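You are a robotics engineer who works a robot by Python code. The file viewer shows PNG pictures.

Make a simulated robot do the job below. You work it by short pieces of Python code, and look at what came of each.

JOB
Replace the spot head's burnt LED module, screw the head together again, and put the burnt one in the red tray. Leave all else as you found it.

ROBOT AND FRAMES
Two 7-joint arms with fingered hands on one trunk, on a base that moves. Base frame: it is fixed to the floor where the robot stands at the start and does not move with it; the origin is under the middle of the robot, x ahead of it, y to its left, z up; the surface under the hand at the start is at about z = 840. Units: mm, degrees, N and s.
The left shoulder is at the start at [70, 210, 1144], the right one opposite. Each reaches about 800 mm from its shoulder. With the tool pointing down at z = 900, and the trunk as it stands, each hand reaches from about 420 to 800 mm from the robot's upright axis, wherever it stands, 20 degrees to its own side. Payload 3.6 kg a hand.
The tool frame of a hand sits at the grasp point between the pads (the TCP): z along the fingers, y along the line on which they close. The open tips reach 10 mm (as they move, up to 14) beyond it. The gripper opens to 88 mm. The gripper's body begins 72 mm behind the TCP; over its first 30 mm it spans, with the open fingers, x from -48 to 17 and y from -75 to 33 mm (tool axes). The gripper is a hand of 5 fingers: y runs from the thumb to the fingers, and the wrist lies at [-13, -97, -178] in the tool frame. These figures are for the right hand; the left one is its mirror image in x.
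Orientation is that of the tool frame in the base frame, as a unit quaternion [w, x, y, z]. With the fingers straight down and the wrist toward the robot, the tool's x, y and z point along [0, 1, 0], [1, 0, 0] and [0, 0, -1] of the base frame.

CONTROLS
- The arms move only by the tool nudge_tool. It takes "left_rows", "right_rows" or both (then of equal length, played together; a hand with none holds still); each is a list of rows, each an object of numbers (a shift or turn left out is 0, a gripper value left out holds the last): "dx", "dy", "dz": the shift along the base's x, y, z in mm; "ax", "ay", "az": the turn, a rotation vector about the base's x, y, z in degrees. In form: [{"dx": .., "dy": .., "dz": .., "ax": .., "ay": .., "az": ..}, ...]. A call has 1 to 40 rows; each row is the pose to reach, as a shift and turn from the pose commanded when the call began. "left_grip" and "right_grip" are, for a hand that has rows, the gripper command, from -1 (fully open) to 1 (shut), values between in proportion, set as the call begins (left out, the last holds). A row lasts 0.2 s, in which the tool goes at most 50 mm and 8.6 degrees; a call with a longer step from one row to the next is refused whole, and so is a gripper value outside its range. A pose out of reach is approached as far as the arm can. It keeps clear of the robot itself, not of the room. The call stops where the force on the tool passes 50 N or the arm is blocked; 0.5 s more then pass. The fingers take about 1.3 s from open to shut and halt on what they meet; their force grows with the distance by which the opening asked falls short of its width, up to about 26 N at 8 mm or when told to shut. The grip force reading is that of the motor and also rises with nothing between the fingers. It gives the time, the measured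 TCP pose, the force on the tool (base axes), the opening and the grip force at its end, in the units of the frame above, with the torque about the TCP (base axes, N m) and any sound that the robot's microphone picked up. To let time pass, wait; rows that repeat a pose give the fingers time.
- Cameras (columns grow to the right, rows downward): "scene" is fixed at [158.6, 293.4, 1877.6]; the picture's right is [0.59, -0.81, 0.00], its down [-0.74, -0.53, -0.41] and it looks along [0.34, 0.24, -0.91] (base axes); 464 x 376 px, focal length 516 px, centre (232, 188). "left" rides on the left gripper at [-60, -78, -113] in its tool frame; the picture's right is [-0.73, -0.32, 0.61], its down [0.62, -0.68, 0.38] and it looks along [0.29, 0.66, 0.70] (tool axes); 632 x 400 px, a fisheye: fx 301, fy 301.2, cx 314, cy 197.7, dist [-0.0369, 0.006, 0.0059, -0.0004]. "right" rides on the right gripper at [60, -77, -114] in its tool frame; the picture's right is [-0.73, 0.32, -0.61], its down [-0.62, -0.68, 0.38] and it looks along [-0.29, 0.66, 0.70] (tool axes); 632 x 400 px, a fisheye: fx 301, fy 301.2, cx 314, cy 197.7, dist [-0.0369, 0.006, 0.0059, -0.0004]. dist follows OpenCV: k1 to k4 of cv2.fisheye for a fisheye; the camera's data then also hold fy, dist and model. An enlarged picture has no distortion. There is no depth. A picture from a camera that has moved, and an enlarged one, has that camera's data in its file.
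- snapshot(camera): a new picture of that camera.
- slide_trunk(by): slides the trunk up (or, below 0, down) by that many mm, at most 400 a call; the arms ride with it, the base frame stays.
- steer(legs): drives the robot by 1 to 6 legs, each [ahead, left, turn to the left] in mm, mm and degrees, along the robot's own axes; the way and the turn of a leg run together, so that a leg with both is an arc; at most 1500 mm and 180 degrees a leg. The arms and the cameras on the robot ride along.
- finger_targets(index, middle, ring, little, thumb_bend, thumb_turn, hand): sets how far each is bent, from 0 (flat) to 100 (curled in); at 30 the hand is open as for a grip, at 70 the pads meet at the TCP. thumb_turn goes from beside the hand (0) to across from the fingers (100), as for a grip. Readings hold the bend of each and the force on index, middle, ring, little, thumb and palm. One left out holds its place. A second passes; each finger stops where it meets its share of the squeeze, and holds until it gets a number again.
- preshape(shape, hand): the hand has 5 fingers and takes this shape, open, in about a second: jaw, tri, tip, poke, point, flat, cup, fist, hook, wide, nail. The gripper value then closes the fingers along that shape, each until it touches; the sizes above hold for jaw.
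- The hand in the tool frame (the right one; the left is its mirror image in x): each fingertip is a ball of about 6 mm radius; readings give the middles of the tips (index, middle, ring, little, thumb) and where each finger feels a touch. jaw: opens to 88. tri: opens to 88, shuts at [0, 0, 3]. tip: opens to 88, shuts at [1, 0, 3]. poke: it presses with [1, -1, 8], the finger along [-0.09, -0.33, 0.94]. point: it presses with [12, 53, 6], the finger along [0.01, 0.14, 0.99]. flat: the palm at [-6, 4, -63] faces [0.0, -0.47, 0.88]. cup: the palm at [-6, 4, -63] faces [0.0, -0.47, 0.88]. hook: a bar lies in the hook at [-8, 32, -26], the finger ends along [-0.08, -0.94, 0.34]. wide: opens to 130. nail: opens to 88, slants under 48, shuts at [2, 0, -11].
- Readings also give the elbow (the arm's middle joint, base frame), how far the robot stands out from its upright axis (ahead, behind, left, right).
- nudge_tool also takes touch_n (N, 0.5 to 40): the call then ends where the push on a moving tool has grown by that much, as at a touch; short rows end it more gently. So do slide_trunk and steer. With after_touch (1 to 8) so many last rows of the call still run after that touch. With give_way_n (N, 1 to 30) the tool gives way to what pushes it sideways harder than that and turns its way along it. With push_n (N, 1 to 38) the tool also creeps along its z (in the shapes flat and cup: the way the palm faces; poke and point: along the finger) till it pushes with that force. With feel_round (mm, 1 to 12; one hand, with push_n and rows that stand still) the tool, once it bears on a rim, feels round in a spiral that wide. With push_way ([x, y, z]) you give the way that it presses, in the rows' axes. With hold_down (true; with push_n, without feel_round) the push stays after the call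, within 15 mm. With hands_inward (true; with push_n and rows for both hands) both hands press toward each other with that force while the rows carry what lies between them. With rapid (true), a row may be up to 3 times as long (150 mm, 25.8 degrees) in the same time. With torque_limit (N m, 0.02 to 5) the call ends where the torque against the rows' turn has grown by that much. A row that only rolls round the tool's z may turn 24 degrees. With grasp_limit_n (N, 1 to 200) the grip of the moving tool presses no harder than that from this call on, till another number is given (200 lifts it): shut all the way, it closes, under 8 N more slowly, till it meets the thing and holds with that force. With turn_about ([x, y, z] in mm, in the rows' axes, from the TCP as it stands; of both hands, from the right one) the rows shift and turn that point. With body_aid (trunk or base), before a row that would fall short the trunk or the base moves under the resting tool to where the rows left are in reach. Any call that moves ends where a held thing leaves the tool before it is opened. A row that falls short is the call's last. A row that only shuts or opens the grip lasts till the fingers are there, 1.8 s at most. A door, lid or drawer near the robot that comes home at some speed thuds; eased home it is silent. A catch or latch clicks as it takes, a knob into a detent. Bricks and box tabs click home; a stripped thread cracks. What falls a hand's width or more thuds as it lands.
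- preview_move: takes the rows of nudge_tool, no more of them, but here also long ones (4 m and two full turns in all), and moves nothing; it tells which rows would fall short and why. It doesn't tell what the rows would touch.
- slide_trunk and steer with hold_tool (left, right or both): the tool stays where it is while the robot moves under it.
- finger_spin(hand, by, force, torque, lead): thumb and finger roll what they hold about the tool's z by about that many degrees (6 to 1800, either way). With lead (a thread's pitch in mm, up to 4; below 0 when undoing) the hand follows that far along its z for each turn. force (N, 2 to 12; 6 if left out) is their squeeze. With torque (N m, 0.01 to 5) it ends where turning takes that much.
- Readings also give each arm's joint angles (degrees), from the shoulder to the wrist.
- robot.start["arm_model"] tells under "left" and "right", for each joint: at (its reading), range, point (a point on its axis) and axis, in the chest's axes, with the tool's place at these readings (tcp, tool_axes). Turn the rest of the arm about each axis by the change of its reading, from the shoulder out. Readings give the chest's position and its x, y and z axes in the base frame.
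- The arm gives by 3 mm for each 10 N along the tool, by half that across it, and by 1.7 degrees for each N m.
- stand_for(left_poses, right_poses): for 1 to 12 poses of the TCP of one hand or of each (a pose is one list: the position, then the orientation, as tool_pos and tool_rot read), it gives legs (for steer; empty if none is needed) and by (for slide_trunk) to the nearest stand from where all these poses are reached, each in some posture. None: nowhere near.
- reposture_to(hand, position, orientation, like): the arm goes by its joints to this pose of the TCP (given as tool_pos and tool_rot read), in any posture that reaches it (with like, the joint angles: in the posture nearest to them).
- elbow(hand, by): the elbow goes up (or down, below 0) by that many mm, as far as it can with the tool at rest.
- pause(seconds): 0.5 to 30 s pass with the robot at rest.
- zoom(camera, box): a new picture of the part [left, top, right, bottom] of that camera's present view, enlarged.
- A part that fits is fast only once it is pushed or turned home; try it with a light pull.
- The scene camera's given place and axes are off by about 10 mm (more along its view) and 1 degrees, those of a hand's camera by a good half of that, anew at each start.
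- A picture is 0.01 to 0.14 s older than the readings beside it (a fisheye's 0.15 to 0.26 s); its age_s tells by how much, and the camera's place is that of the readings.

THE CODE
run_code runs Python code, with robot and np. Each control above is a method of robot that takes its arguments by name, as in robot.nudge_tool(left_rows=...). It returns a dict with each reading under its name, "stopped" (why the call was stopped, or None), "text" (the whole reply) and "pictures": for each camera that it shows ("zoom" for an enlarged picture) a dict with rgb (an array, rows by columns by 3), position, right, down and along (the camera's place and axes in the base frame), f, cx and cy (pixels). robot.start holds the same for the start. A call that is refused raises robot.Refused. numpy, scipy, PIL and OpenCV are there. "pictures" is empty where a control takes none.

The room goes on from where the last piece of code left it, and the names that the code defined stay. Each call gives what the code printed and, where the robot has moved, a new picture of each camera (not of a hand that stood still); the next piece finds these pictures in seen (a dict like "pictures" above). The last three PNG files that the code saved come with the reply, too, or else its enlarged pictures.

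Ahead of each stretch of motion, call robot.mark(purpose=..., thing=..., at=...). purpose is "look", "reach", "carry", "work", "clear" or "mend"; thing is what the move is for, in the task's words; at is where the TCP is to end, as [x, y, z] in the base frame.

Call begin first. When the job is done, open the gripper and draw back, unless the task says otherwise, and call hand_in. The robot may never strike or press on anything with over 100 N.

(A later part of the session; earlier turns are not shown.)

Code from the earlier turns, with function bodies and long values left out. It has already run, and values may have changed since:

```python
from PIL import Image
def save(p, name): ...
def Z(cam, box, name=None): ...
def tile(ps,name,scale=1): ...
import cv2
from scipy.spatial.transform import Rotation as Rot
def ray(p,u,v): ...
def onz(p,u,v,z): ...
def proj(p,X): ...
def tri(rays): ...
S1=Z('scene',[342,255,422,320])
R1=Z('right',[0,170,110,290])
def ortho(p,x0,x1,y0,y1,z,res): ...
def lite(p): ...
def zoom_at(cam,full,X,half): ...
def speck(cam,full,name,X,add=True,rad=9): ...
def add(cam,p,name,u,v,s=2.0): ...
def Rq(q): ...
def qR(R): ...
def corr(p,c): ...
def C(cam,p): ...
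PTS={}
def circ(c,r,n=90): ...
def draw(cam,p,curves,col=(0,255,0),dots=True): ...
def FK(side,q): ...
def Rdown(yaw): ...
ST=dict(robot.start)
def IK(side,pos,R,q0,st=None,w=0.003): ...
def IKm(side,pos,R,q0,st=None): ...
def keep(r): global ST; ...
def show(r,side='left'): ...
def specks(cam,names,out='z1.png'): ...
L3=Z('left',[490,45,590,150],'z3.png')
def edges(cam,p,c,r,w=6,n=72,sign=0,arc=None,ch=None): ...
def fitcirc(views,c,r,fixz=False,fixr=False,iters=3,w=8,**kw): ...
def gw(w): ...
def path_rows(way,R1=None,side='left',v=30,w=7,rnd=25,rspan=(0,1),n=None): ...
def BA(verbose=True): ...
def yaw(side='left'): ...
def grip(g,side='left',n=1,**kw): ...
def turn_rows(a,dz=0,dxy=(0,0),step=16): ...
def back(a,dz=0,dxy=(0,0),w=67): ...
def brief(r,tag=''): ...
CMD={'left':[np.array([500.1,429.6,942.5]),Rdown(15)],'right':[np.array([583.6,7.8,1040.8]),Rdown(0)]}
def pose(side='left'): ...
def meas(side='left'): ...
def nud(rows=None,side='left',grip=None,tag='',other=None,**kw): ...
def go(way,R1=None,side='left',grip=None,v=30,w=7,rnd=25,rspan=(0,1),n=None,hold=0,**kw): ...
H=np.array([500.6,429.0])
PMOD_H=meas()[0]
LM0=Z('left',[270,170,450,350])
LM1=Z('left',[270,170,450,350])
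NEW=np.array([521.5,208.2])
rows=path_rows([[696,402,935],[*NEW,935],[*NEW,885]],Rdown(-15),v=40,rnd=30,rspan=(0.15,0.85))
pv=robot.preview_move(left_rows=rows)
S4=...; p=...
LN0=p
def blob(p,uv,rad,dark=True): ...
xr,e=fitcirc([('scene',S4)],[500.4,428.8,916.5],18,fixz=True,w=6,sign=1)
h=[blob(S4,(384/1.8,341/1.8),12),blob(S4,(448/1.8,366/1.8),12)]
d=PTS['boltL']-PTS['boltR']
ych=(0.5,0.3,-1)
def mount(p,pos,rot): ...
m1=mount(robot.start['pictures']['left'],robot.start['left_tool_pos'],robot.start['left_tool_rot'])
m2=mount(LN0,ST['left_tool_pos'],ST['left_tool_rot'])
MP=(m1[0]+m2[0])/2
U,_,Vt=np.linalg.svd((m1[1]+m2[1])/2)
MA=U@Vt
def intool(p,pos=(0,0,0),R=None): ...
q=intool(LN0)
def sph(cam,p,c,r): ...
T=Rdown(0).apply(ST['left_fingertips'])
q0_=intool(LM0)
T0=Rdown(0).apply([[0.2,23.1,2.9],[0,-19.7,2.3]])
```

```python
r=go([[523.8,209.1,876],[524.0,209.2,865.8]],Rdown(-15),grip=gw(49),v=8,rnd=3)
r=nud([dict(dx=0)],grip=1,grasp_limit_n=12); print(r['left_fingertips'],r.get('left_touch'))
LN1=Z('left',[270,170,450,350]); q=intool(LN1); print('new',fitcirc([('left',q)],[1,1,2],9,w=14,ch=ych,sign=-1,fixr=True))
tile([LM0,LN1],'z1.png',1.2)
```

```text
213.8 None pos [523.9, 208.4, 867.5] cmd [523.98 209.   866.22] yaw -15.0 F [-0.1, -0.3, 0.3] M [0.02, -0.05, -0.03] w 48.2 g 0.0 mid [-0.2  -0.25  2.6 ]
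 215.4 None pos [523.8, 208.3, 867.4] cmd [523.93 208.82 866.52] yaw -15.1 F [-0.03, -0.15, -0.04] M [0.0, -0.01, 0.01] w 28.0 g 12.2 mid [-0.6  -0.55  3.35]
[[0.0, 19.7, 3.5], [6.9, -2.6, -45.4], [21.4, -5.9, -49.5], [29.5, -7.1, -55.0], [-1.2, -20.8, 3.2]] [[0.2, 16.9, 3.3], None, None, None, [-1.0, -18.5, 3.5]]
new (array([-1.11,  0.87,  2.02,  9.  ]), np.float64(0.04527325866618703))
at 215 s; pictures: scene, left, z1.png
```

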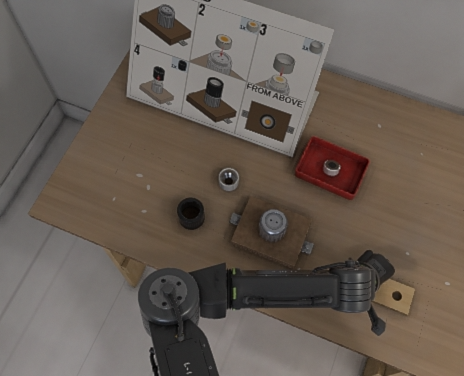

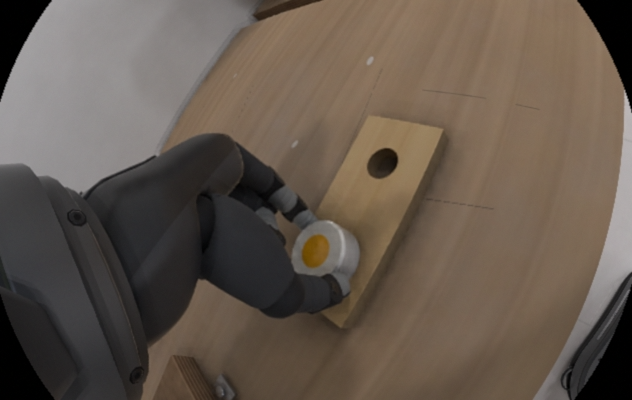

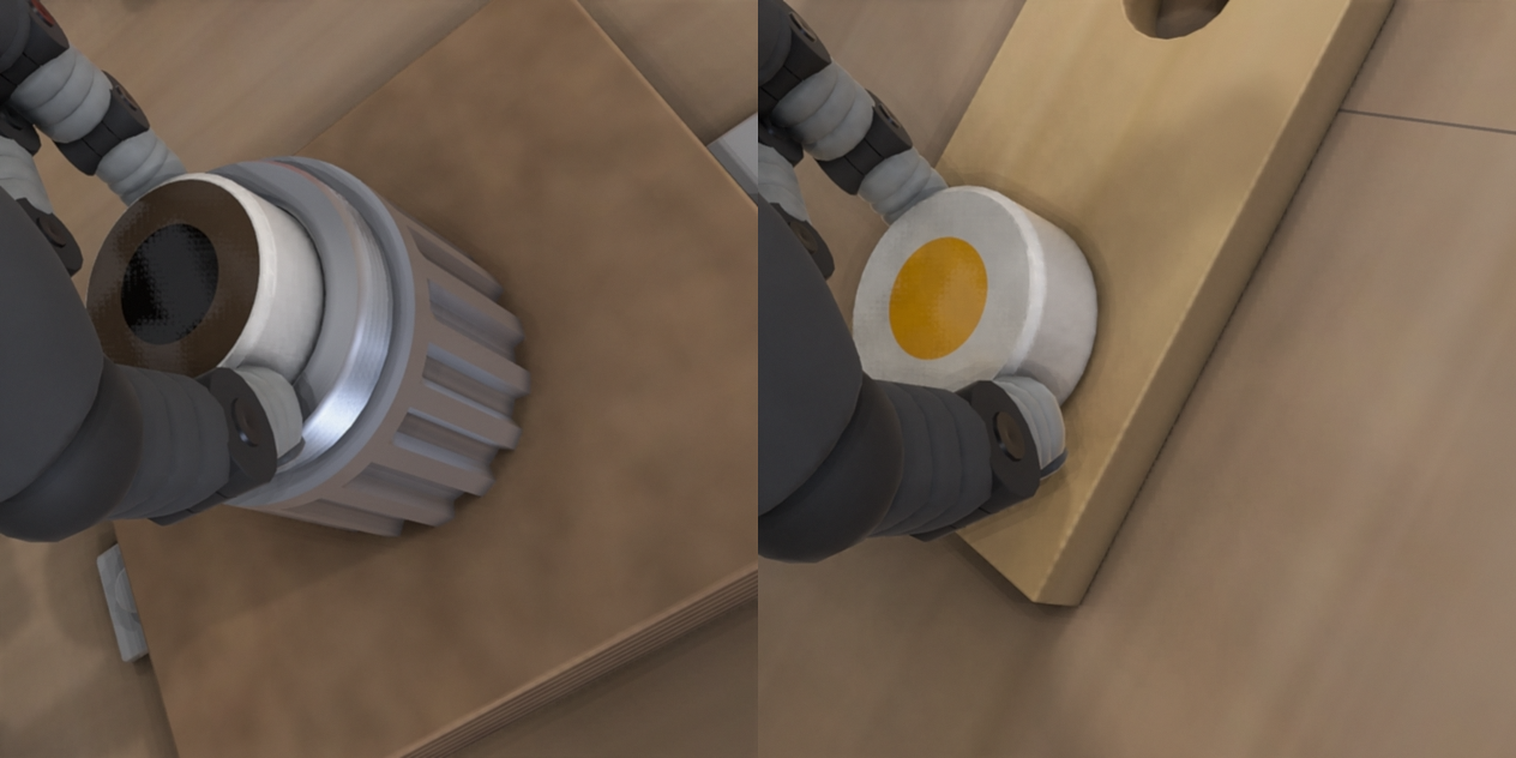

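```python
qr=np.array(ST['right_joint angles']); camT=np.array([60,-77,-114.])
W1=np.array([510,310,995.])
for az,pitch,roll,cam in [(75,53,0,(440,20,925)),(75,60,0,(440,20,920)),(75,55,15,(440,20,940)),(65,55,0,(420,30,925)),(85,55,0,(460,20,925))]:
    R=Rot.from_euler('z',az,degrees=True)*Rot.from_euler('x',roll,degrees=True)*Rot.from_euler('y',-pitch,degrees=True)*Rdown(0)
    tcp=np.array(cam)-R.apply(camT); q,e=IK('right',tcp,R,qr); 
    pts=np.array(FK('right',q)[2])+ST['chest position']
    tips=tcp+R.apply(ST['right_fingertips'])
    fake=dict(robot.start['pictures']['right']); fake['position']=np.array(cam); fake['right'],fake['down'],fake['along']=R.apply([[-0.73,0.32,-0.61],[-0.62,-0.68,0.38],[-0.29,0.66,0.70]])
    print(az,pitch,roll,'tcp',tcp,'q',q.round(0),round(e,1),'elbow',pts[3].round(0),'wrist',pts[5].round(0),'thumb',tips[4].round(0),'px',proj(fake,[W1-[0,0,15],[*H,940]]).round(0).tolist())
```

```text
75 53 0 tcp [533.51 137.17 917.89] q [  68.   22.  -94.   83. -147.  -18. -143.] 0.0 elbow [ 346. -298. 1030.] wrist [494. -59. 949.] thumb [526. 109. 878.] px [[255.0, 119.0], [206.0, 135.0]]
75 60 0 tcp [533.47 137.02 929.68] q [  64.   22.  -90.   81. -147.  -24. -147.] 0.0 elbow [ 338. -298. 1010.] wrist [494. -62. 936.] thumb [527. 113. 886.] px [[234.0, 143.0], [185.0, 161.0]]
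75 55 15 tcp [531.   138.02 922.24] q [  68.   21.  -95.   81. -143.  -21. -132.] 0.0 elbow [ 346. -296. 1028.] wrist [497. -61. 942.] thumb [514. 114. 883.] px [[228.0, 134.0], [187.0, 160.0]]
65 55 0 tcp [532.51 129.3  922.69] q [  52.   24.  -75.   91. -154.   -3. -150.] 0.0 elbow [ 308. -308.  967.] wrist [459. -58. 947.] thumb [521. 104. 882.] px [[227.0, 107.0], [172.0, 120.0]]
85 55 0 tcp [531.76 151.8  922.69] q [  75.   16. -103.   71. -150.  -34. -133.] 0.0 elbow [ 363. -266. 1055.] wrist [527. -50. 947.] thumb [529. 124. 882.] px [[273.0, 147.0], [228.0, 167.0]]
at 215 s; pictures: none, as the robot has not moved
```

```python
robot.mark(purpose='carry',thing="new LED module",at=[510,310,990])
r=go([[523.9,208.9,925],[510,310,990]],Rdown(-15),v=32,rnd=35)
RL=Rot.from_euler('z',75,degrees=True)*Rot.from_euler('y',-60,degrees=True)*Rdown(0)
tR=np.array([531,128,932.])
rows=path_rows([tR],RL,side='right',v=35,w=8.3)
pv=robot.preview_move(right_rows=rows); print(len(rows),pv['text'])
if 'every row is in reach' in pv['text']:
    robot.mark(purpose='look',thing="new LED module's pins",at=[531,128,932])
    r=nud(rows,side='right'); print(r['right_joint angles'],r['right_elbow'])
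    FR=robot.snapshot(camera='right')['pictures']['right']
    RP=zoom_at('right',C('right',FR),meas()[0]-[0,0,12],45); save(RP,'z1.png')
```

```text
217.6 None pos [510.9, 309.2, 989.2] cmd [510.23 309.8  989.8 ] yaw -15.1 F [0.0, -0.2, -0.2] M [0.03, 0.01, -0.03] w 28.0 g 11.7 mid [ 0.  -0.6  2.5]
17 every row is in reach
right fingertips at the last pose, as now bent (base frame): [[532.0, 154.0, 974.0], [546.0, 151.0, 974.0], [559.0, 145.0, 976.0], [567.0, 127.0, 982.0], [524.0, 104.0, 889.0]]
 222.2 None pos [528.9, 127.2, 932.2] cmd [530.48 127.8  932.05] yaw 74.9 F [0.4, -0.2, 0.2] M [-0.03, -0.01, 0.02] w 87.8 g 0.1 mid [ 2.3 -0.4  0.9]
[61.6, 24.2, -86.5, 84.2, -152.8, -22.1, -143.0] [325.3, -309.8, 1004.4]
at 222 s; pictures: scene, right, left, z1.png
```

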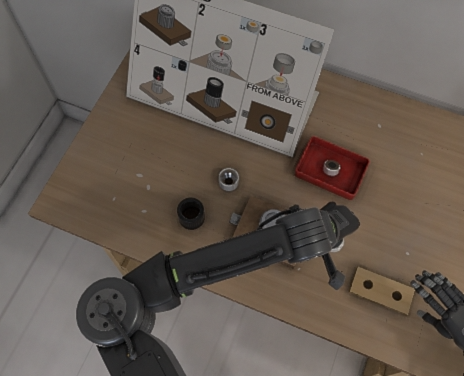

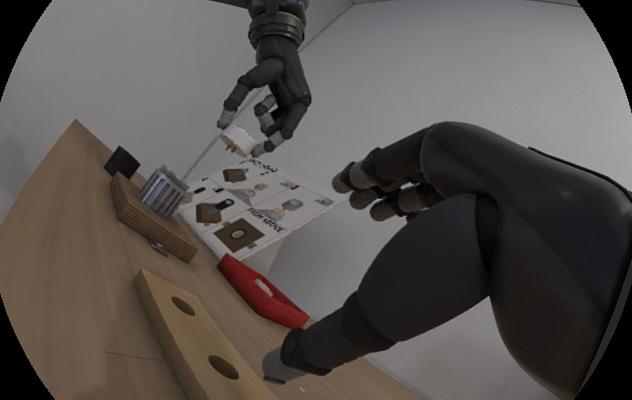

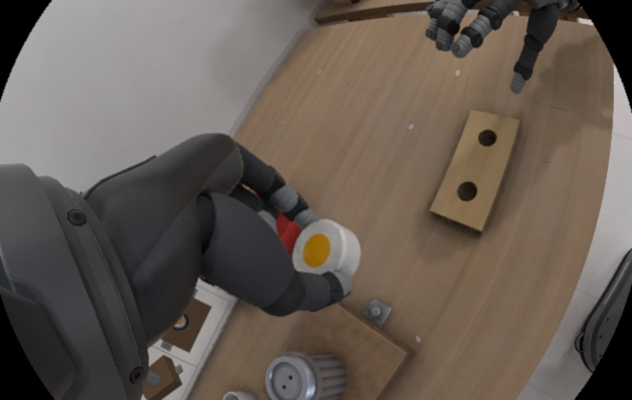

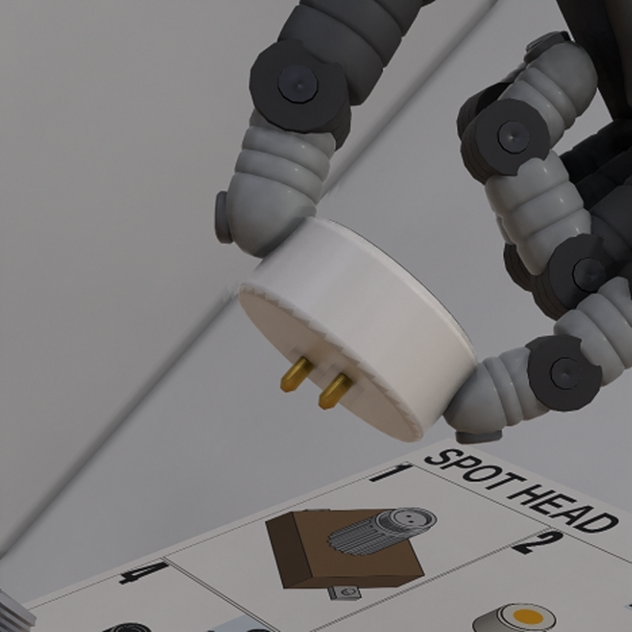

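```python
def crop(p,box,k=4):
    im=Image.fromarray(np.asarray(p['rgb']).astype(np.uint8)).crop(box); return {'rgb':np.array(im.resize((im.width*k,im.height*k),Image.BICUBIC))}
def pinblobs(p,box):
    im=np.asarray(p['rgb']).astype(float); y=cv2.GaussianBlur((im[...,0]-im[...,2])/(im[...,0]+im[...,2]+1),(0,0),0.7)
    m=np.zeros(y.shape,bool); m[box[1]:box[3],box[0]:box[2]]=True
    nl,lab,st,cen=cv2.connectedComponentsWithStats(((y>0.33)&m).astype(np.uint8)); idx=np.argsort(-st[1:,4])[:2]+1
    return sorted([(cen[i]+.5,st[i,4]) for i in idx],key=lambda a:a[0][0])
b=pinblobs(RP,(260,330,370,420)); print(b)
q=C('right',RP); pm=meas()[0]
mc=np.array([*pm[:2],pm[2]-13]); o,d1=ray(q,*b[0][0]); _,d2=ray(q,*b[1][0])
dm=(d1+d2)/np.linalg.norm(d1+d2); dist=np.linalg.norm((mc-o)[:2])/np.linalg.norm(dm[:2]); mid=o+dm*dist; print('pin mid',mid,'tcp',pm,dist)
p1=onz(q,*b[0][0],mid[2]);p2=onz(q,*b[1][0],mid[2]); dd=p1-p2; print('level fit',np.linalg.norm(dd),np.degrees(np.arctan2(dd[1],dd[0])))
az=np.degrees(np.arctan2(dm[1],dm[0])); rt=np.array([dm[1],-dm[0],0]); rt/=np.linalg.norm(rt); lat=(d2-d1)@rt*dist
print('view az',az,'lateral',lat,'-> dir',az+np.degrees(np.arcsin(lat/12)))
LN2=Z('left',[270,170,450,350]); print('in hand',fitcirc([('left',intool(LN2))],[-1,1,2],9,w=14,ch=ych,sign=-1,fixr=True))
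cb=np.array([mid[0],mid[1],mid[2]+3])
tile([crop(RP,(210,190,500,460),3),crop(draw('right',RP,[circ(cb,17.3),circ(cb+[0,0,15],17.3)]),(210,190,500,460),3)],'z1.png')
```

```text
[(array([297.08, 374.31]), np.int32(605)), (array([335.47, 391.15]), np.int32(639))]
pin mid [511.46 308.94 969.38] tcp [510.8 309.1 989. ] 298.9571067740161
level fit 12.436686041134681 105.07204766395878
view az 76.5067368788255 lateral 5.944478088157972 -> dir 106.20109774205898
in hand (array([-0.93,  0.38,  1.6 ,  9.  ]), np.float64(0.027183044498885423))
at 222 s; pictures: z1.png
```

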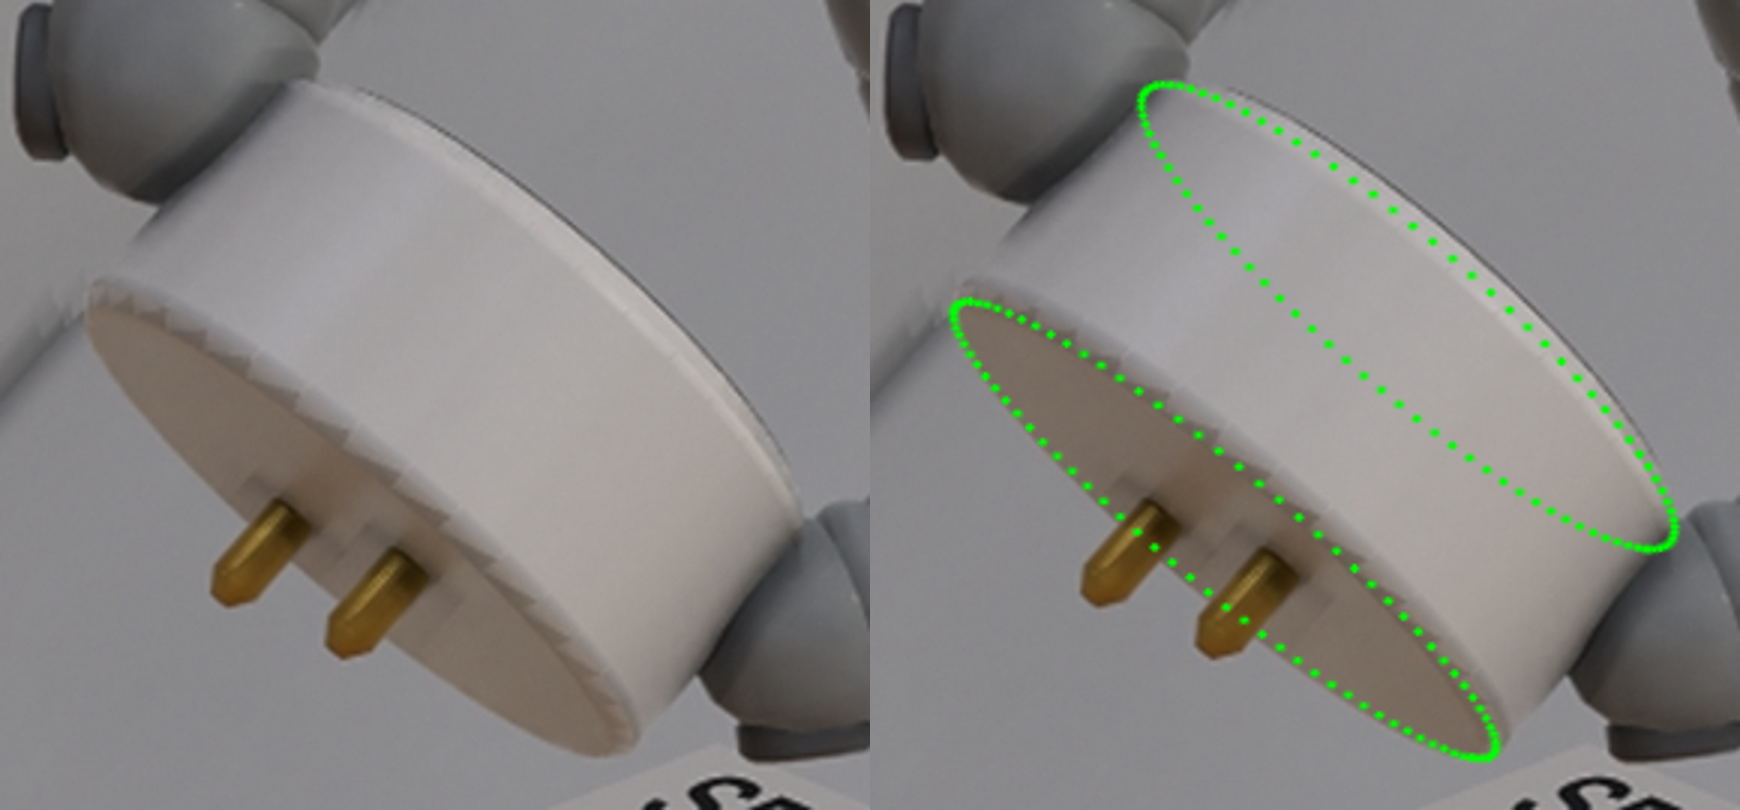

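```python
robot.mark(purpose='carry',thing="new LED module into the socket",at=[502.3,429.2,928])
YI=-17.8
r=go([[502.3,429.2,975],[502.3,429.2,941]],Rdown(YI),v=30,rnd=25,hold=1)
FR=robot.snapshot(camera='right')['pictures']['right']
RP2=zoom_at('right',C('right',FR),np.array([501,429,922.]),40); LN3=Z('left',[270,170,450,350]); LN3b=Z('left',[290,205,395,310])
tile([RP2,LN3b],'z1.png',1.4)
```

```text
224.2 None pos [502.4, 429.9, 940.3] cmd [502.32 429.38 940.83] yaw -17.6 F [-0.5, 0.3, -0.1] M [0.0, -0.02, 0.0] w 28.0 g 12.2 mid [-0.25 -0.45  3.1 ]
at 224 s; pictures: scene, left, z1.png
```

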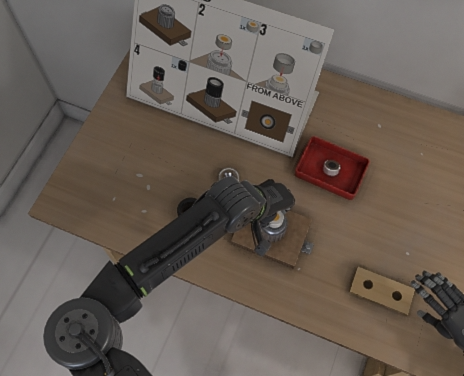

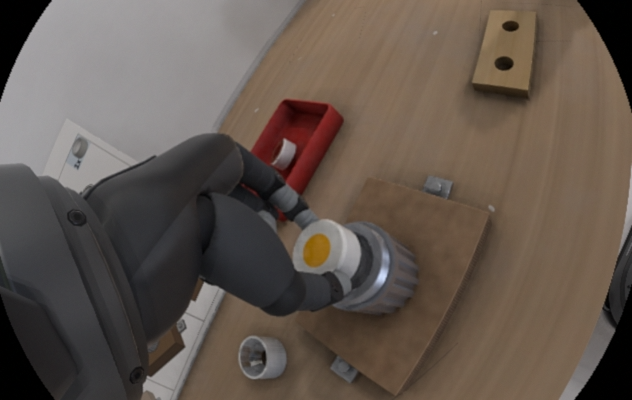

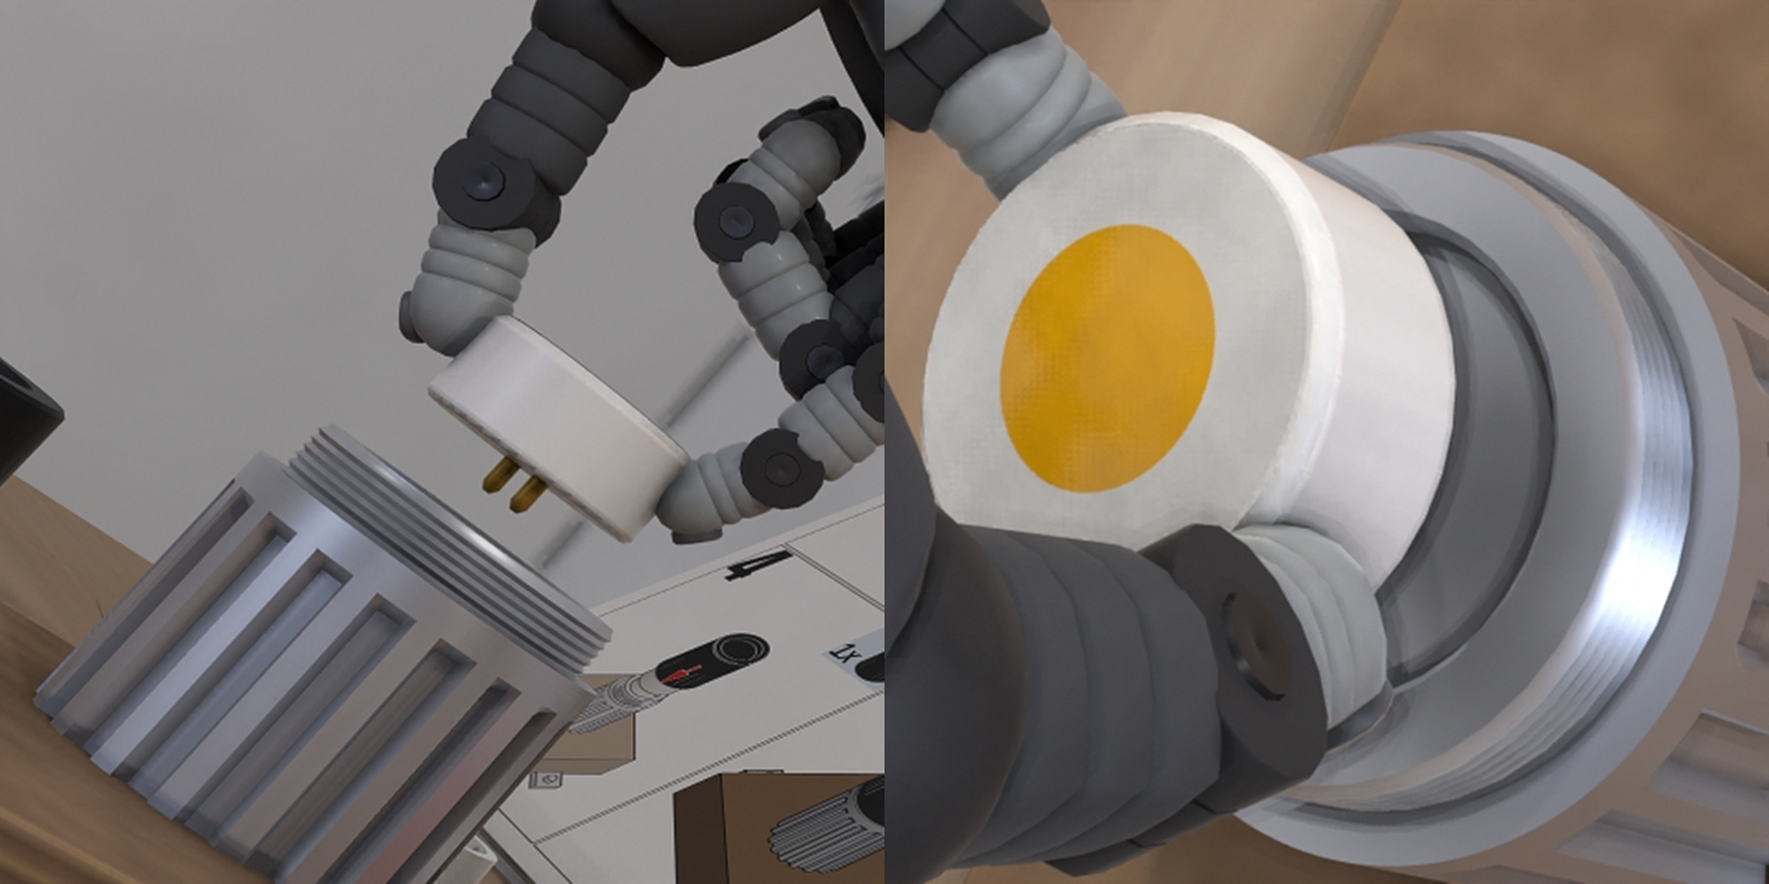

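```python
def vplane(p,uv,X):   # hit the vertical plane through X that faces the camera
    q=C('right',p); o,d=ray(q,*uv); n=(np.array(X)-o)*[1,1,0]; n/=np.linalg.norm(n); t=((np.array(X)-o)@n)/(d@n); Y=o+d*t; rt=np.array([n[1],-n[0],0])
    return np.array([(Y-X)@rt,Y[2]])
X0=np.array([500.4,428.8,916.5])
def rect(p,X,half=34,res=0.08,cam='right'):
    q=C(cam,p); n=(np.array(X)-q['position'])*[1,1,0]; n/=np.linalg.norm(n); rt=np.array([n[1],-n[0],0]); s=np.arange(-half,half,res)
    A,B=np.meshgrid(s,-s); P=np.array(X)+A.ravel()[:,None]*rt+B.ravel()[:,None]*np.array([0,0,1.])
    uv=(proj(q,P)-.5).reshape(*A.shape,2).astype(np.float32)
    return cv2.remap(np.asarray(p['rgb']).astype(np.uint8),uv[...,0],uv[...,1],cv2.INTER_CUBIC),s,rt
im,s,rt=rect(RP2,X0+[0,0,4]); Image.fromarray(im).save('z1.png'); print(rt)
b=pinblobs(RP2,(335,320,400,372)); pv=[vplane(RP2,x[0],X0) for x in b]; print('pins',pv,(pv[0]+pv[1])/2,pv[1]-pv[0])
g=cv2.GaussianBlur(im.astype(float).mean(2),(0,0),1)
def rowedges(z,rng_,zc=X0[2]+4,dz=1.0):
    i=int((34-(z-zc))/0.08); k=int(dz/0.08); pr=np.abs(np.gradient(g[i-k:i+k].mean(0))); out=[]
    for a,b_ in rng_:
        m=(s>a)&(s<b_); out.append(s[m][np.argmax(pr[m])])
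    return np.array(out)
for z in (904,905,906,929,930,931): print(z,rowedges(z,[(-32,-24),(24,32)] if z<920 else [(-22,-13),(13,22)]))
qa=intool(LN3b); print('mod',fitcirc([('left',qa)],[-1,.5,2],9,w=14,ch=ych,sign=-1,fixr=True))
for zt in (-23,-24,-25):
    print('rim',fitcirc([('left',qa)],[-1,.5,zt],18.6,w=14,sign=1,fixz=True,arc=(190,320)), fitcirc([('left',qa)],[-1,.5,zt-8.5],28,w=14,sign=-1,fixz=True,arc=(170,330)))
```

```text
[ 0.99 -0.14  0.  ]
pins [array([  1.76, 921.04]), array([  6.35, 921.2 ])] [  4.06 921.12] [4.59 0.16]
904 [-24.    28.48]
905 [-29.52  28.24]
906 [-25.44  28.32]
929 [-17.84  21.6 ]
930 [-17.84  21.6 ]
931 [-13.36  20.72]
mod (array([-1.3 ,  0.04,  2.17,  9.  ]), np.float64(0.03329900951564824))
rim (array([ -2.51,  -1.09, -23.  ,  18.4 ]), np.float64(0.041064075041594705)) (array([ -2.91,  -1.33, -31.5 ,  27.61]), np.float64(0.01581823051825637))
rim (array([ -1.96,  -0.74, -24.  ,  18.48]), np.float64(0.0287984486765982)) (array([ -2.38,  -0.93, -32.5 ,  27.79]), np.float64(0.016034720128985214))
rim (array([ -1.38,  -0.27, -25.  ,  18.65]), np.float64(0.03586725193563467)) (array([ -1.85,  -0.54, -33.5 ,  27.97]), np.float64(0.016955537539661947))
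at 224 s; pictures: z1.png
```

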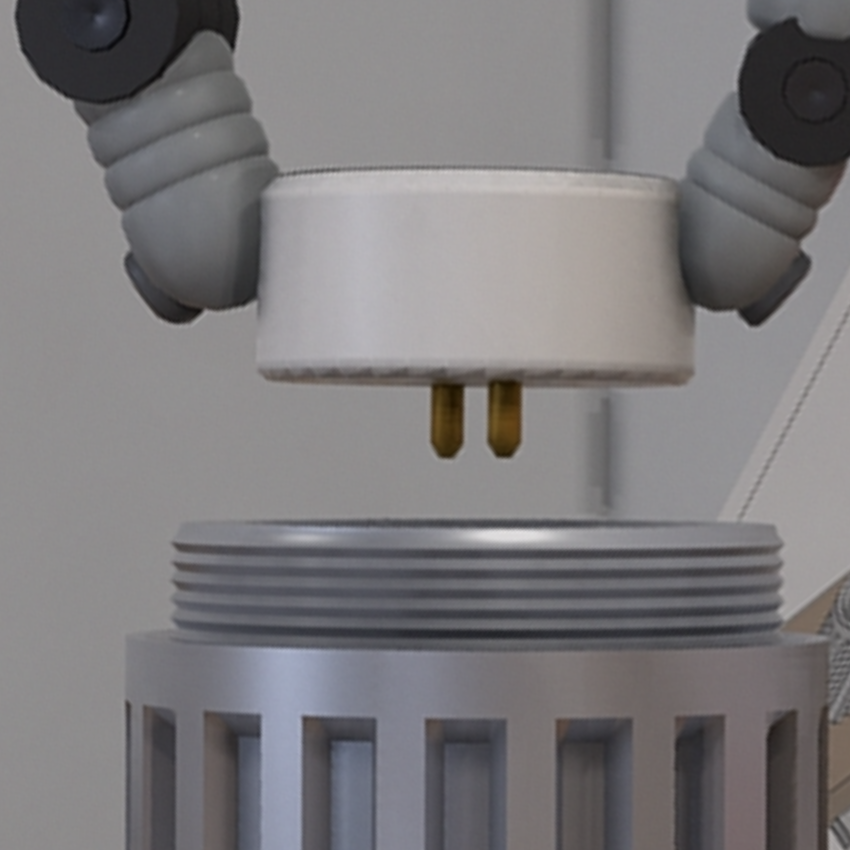

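```python
robot.mark(purpose='work',thing="new LED module (plug into the socket)",at=[502.6,429.3,926])
rows=[dict(dx=0.3,az=-1.0,dz=-z) for z in (2.5,5,6.5,8,9.5,11,12.5,14,15.5)]
r=nud(rows,touch_n=4); print(r['left_fingertips'])
RP3=zoom_at('right',C('right',FR),np.array([501,429,922.]),40); im,s,rt=rect(RP3,X0+[0,0,4]); Image.fromarray(im).save('z1.png')
```

```text
226.1 stopped in row 7 (left hand): the force on the tool changed by as much as was asked; the commanded pose now lies on the row's line, as far along as the tool got pos [502.9, 431.7, 932.9] cmd [502.68 431.64 933.14] yaw -18.4 F [0.5, 0.4, -0.8] M [0.05, 0.01, 0.03] w 28.6 g 11.6 mid [-0.25 -0.45  3.1 ]
  >> stopped in row 7 (left hand): the force on the tool changed by as much as was asked; the commanded pose now lies on the row's line, as far along as the tool got
[[0.0, 19.7, 3.5], [7.4, -2.4, -49.1], [21.5, -4.1, -55.2], [30.5, -5.8, -58.6], [-0.5, -20.6, 2.7]]
at 226 s; pictures: scene, left, z1.png
```

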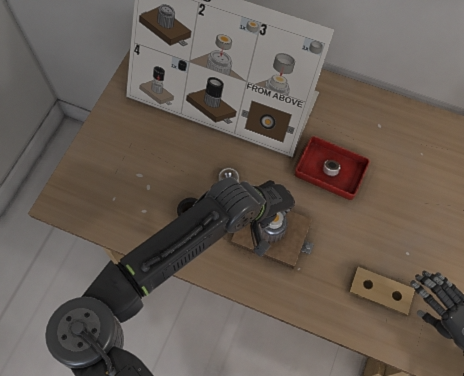

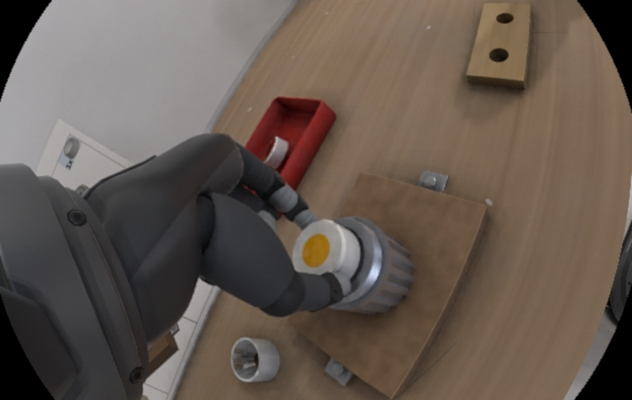

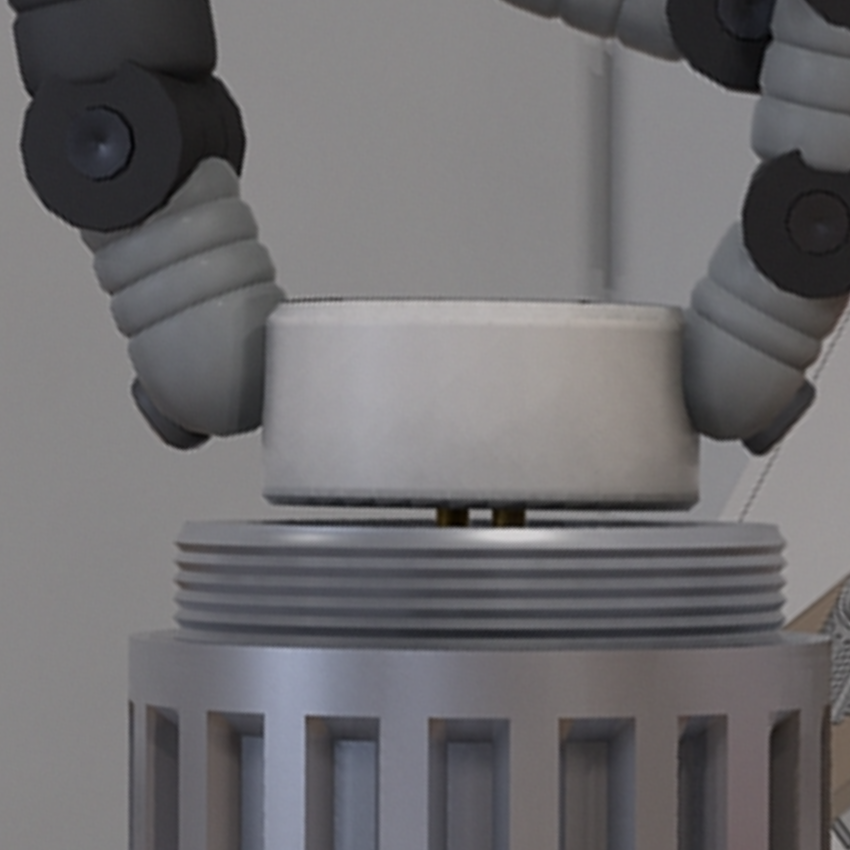

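```python
LN4=Z('left',[290,205,395,310]); qa=intool(LN4)
x,e=fitcirc([('left',qa)],[-1,.5,2],9,w=14,ch=ych,sign=-1,fixr=True); print('mod',x,e)
zt=x[2]-17.9
print('shoulder',fitcirc([('left',qa)],[-1,.5,zt-9.2],28.2,w=18,sign=-1,fixz=True,arc=(170,330)))
print('rim',fitcirc([('left',qa)],[-1,.5,zt],18.7,w=14,sign=1,fixz=True,arc=(190,320)))
Sx=Z('scene',[238,190,310,250])
tile([LN4,Sx],'z1.png',1.4)
print(LN4['position'],LN3b['position'])
```

```text
mod [-1.27  0.3   2.34  9.  ] 0.033817264639240285
shoulder (array([ -1.17,   0.16, -24.76,  28.3 ]), np.float64(0.017265073901588934))
rim (array([ -1.2 ,   0.07, -15.56,  18.8 ]), np.float64(0.01657063776831258))
[ 412.   398.6 1045.9] [ 409.9  396.4 1054.7]
at 226 s; pictures: z1.png
```

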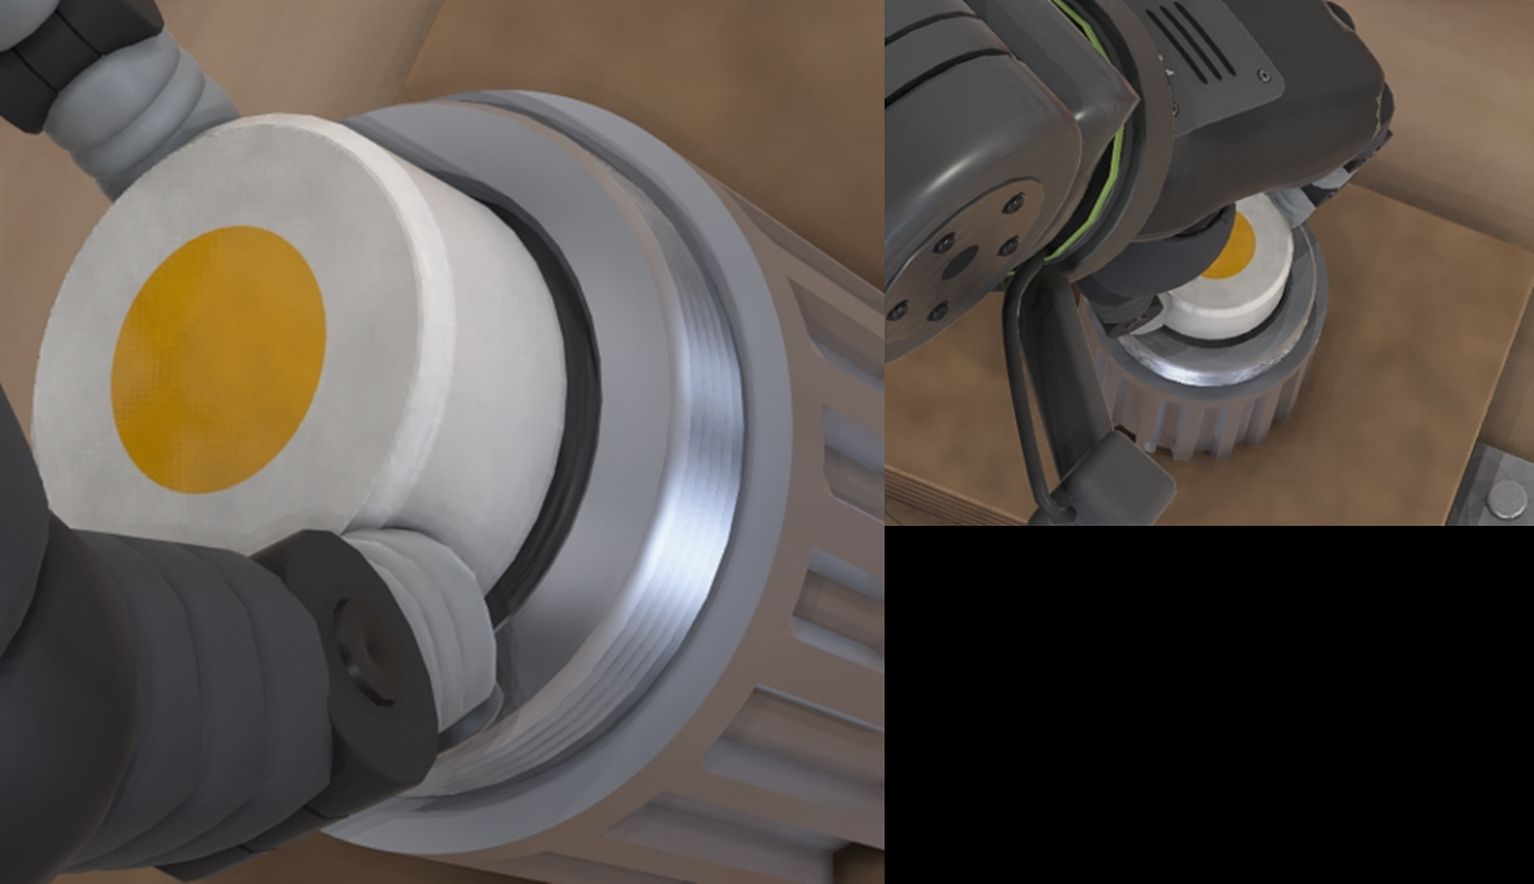

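```python
CMD['left'][0]=np.array([502.6,429.6,931.0])
r=nud([dict(dz=-z) for z in (1.5,3,4.5,6,7.5,9,10)],touch_n=14); print(r['left_fingertips'],r.get('left_touch'))
RP4=zoom_at('right',C('right',FR),np.array([501,429,922.]),40); im,s,rt=rect(RP4,X0+[0,0,4]); Image.fromarray(im).save('z1.png')
LN5=Z('left',[270,170,450,350]); tile([LM0,LN5],'z2.png',1.2)
```

```text
227.7 None pos [502.2, 428.8, 927.6] cmd [502.49 429.34 925.08] yaw -18.4 F [0.2, 1.5, 8.4] M [-0.01, 0.01, 0.04] w 28.8 g 11.8 mid [-0.25 -0.45  3.1 ]
  >> heard: snap
[[0.0, 19.7, 3.5], [7.4, -2.4, -49.1], [21.5, -4.1, -55.2], [30.5, -5.8, -58.6], [-0.5, -20.6, 2.7]] [[-0.1, 17.2, 3.0], None, None, None, [-0.4, -17.2, 2.1]]
at 228 s; pictures: scene, left, z1.png, z2.png
```

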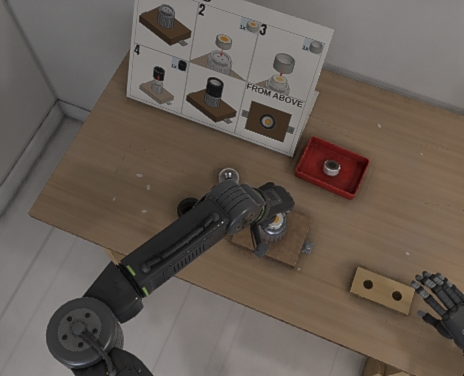

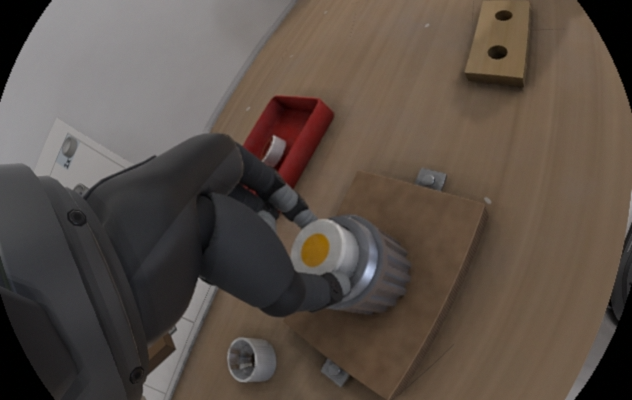

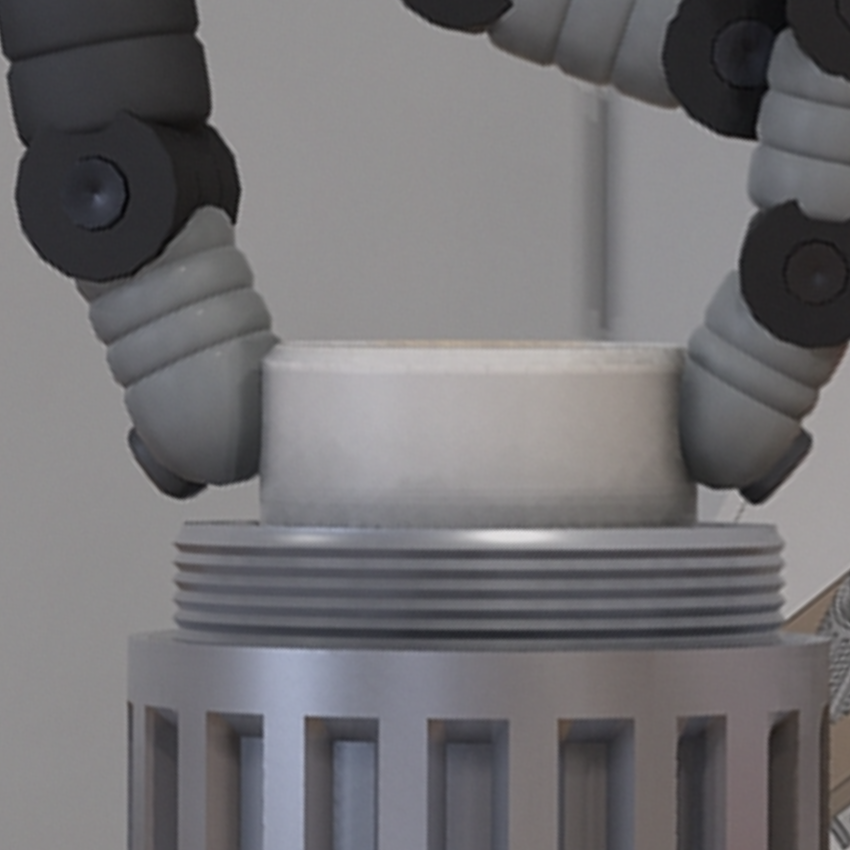

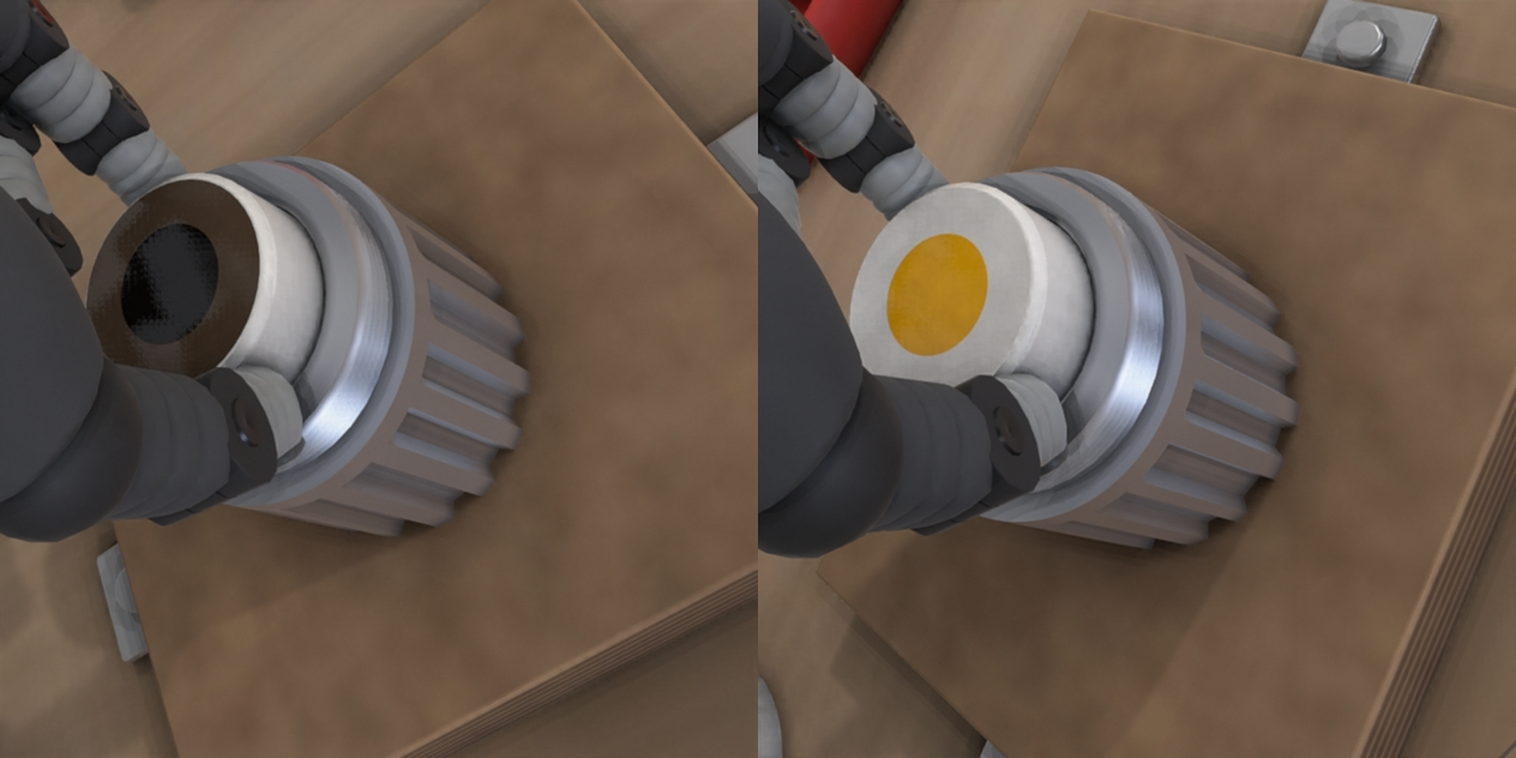

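```python
for nm,pp,kw in [('old',LM0,dict(sign=1)),('new',LN5,dict(ch=ych,sign=-1))]:
    qa=intool(pp); x,e=fitcirc([('left',qa)],[0,.5,2.5],9,w=14,fixr=True,**kw)
    sh,e=fitcirc([('left',qa)],[x[0],x[1],x[2]-23.5],28.25,w=12,sign=-1,fixr=True,arc=(170,330)); print(nm,x,sh,x-sh)
r=nud([dict(dz=2),dict(dz=4),dict(dz=4.5),dict(dz=4.5),dict(dz=4.5)])
```

```text
old [0.92 0.78 3.57 9.  ] [  1.49   1.22 -19.84  28.25] [ -0.57  -0.44  23.41 -19.25]
new [-1.82 -0.16  3.93  9.  ] [ -1.26   0.75 -20.29  28.25] [ -0.56  -0.92  24.22 -19.25]
 228.8 None pos [502.5, 429.6, 928.2] cmd [502.49 429.34 929.58] yaw -18.4 F [-0.07, -0.63, 2.47] M [0.0, 0.01, 0.03] w 28.8 g 12.1 mid [-0.25 -0.45  3.1 ]
at 229 s; pictures: scene
```

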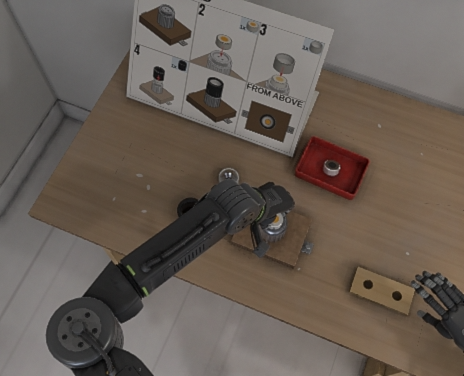

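```python
r=nud([dict(dz=1.5),dict(dz=3.2),dict(dz=3.2),dict(dz=3.2)])
RP5=zoom_at('right',C('right',FR),np.array([501,429,922.]),40); im2,s,rt=rect(RP5,X0+[0,0,4]); Image.fromarray(np.hstack([im,im2])).save('z1.png')
```

```text
229.7 None pos [502.6, 430.3, 928.1] cmd [502.49 429.34 932.78] yaw -18.6 F [-0.13, -1.43, -3.49] M [0.01, -0.05, 0.0] w 28.7 g 12.5 mid [-0.25 -0.45  3.1 ]
at 230 s; pictures: scene, z1.png
```

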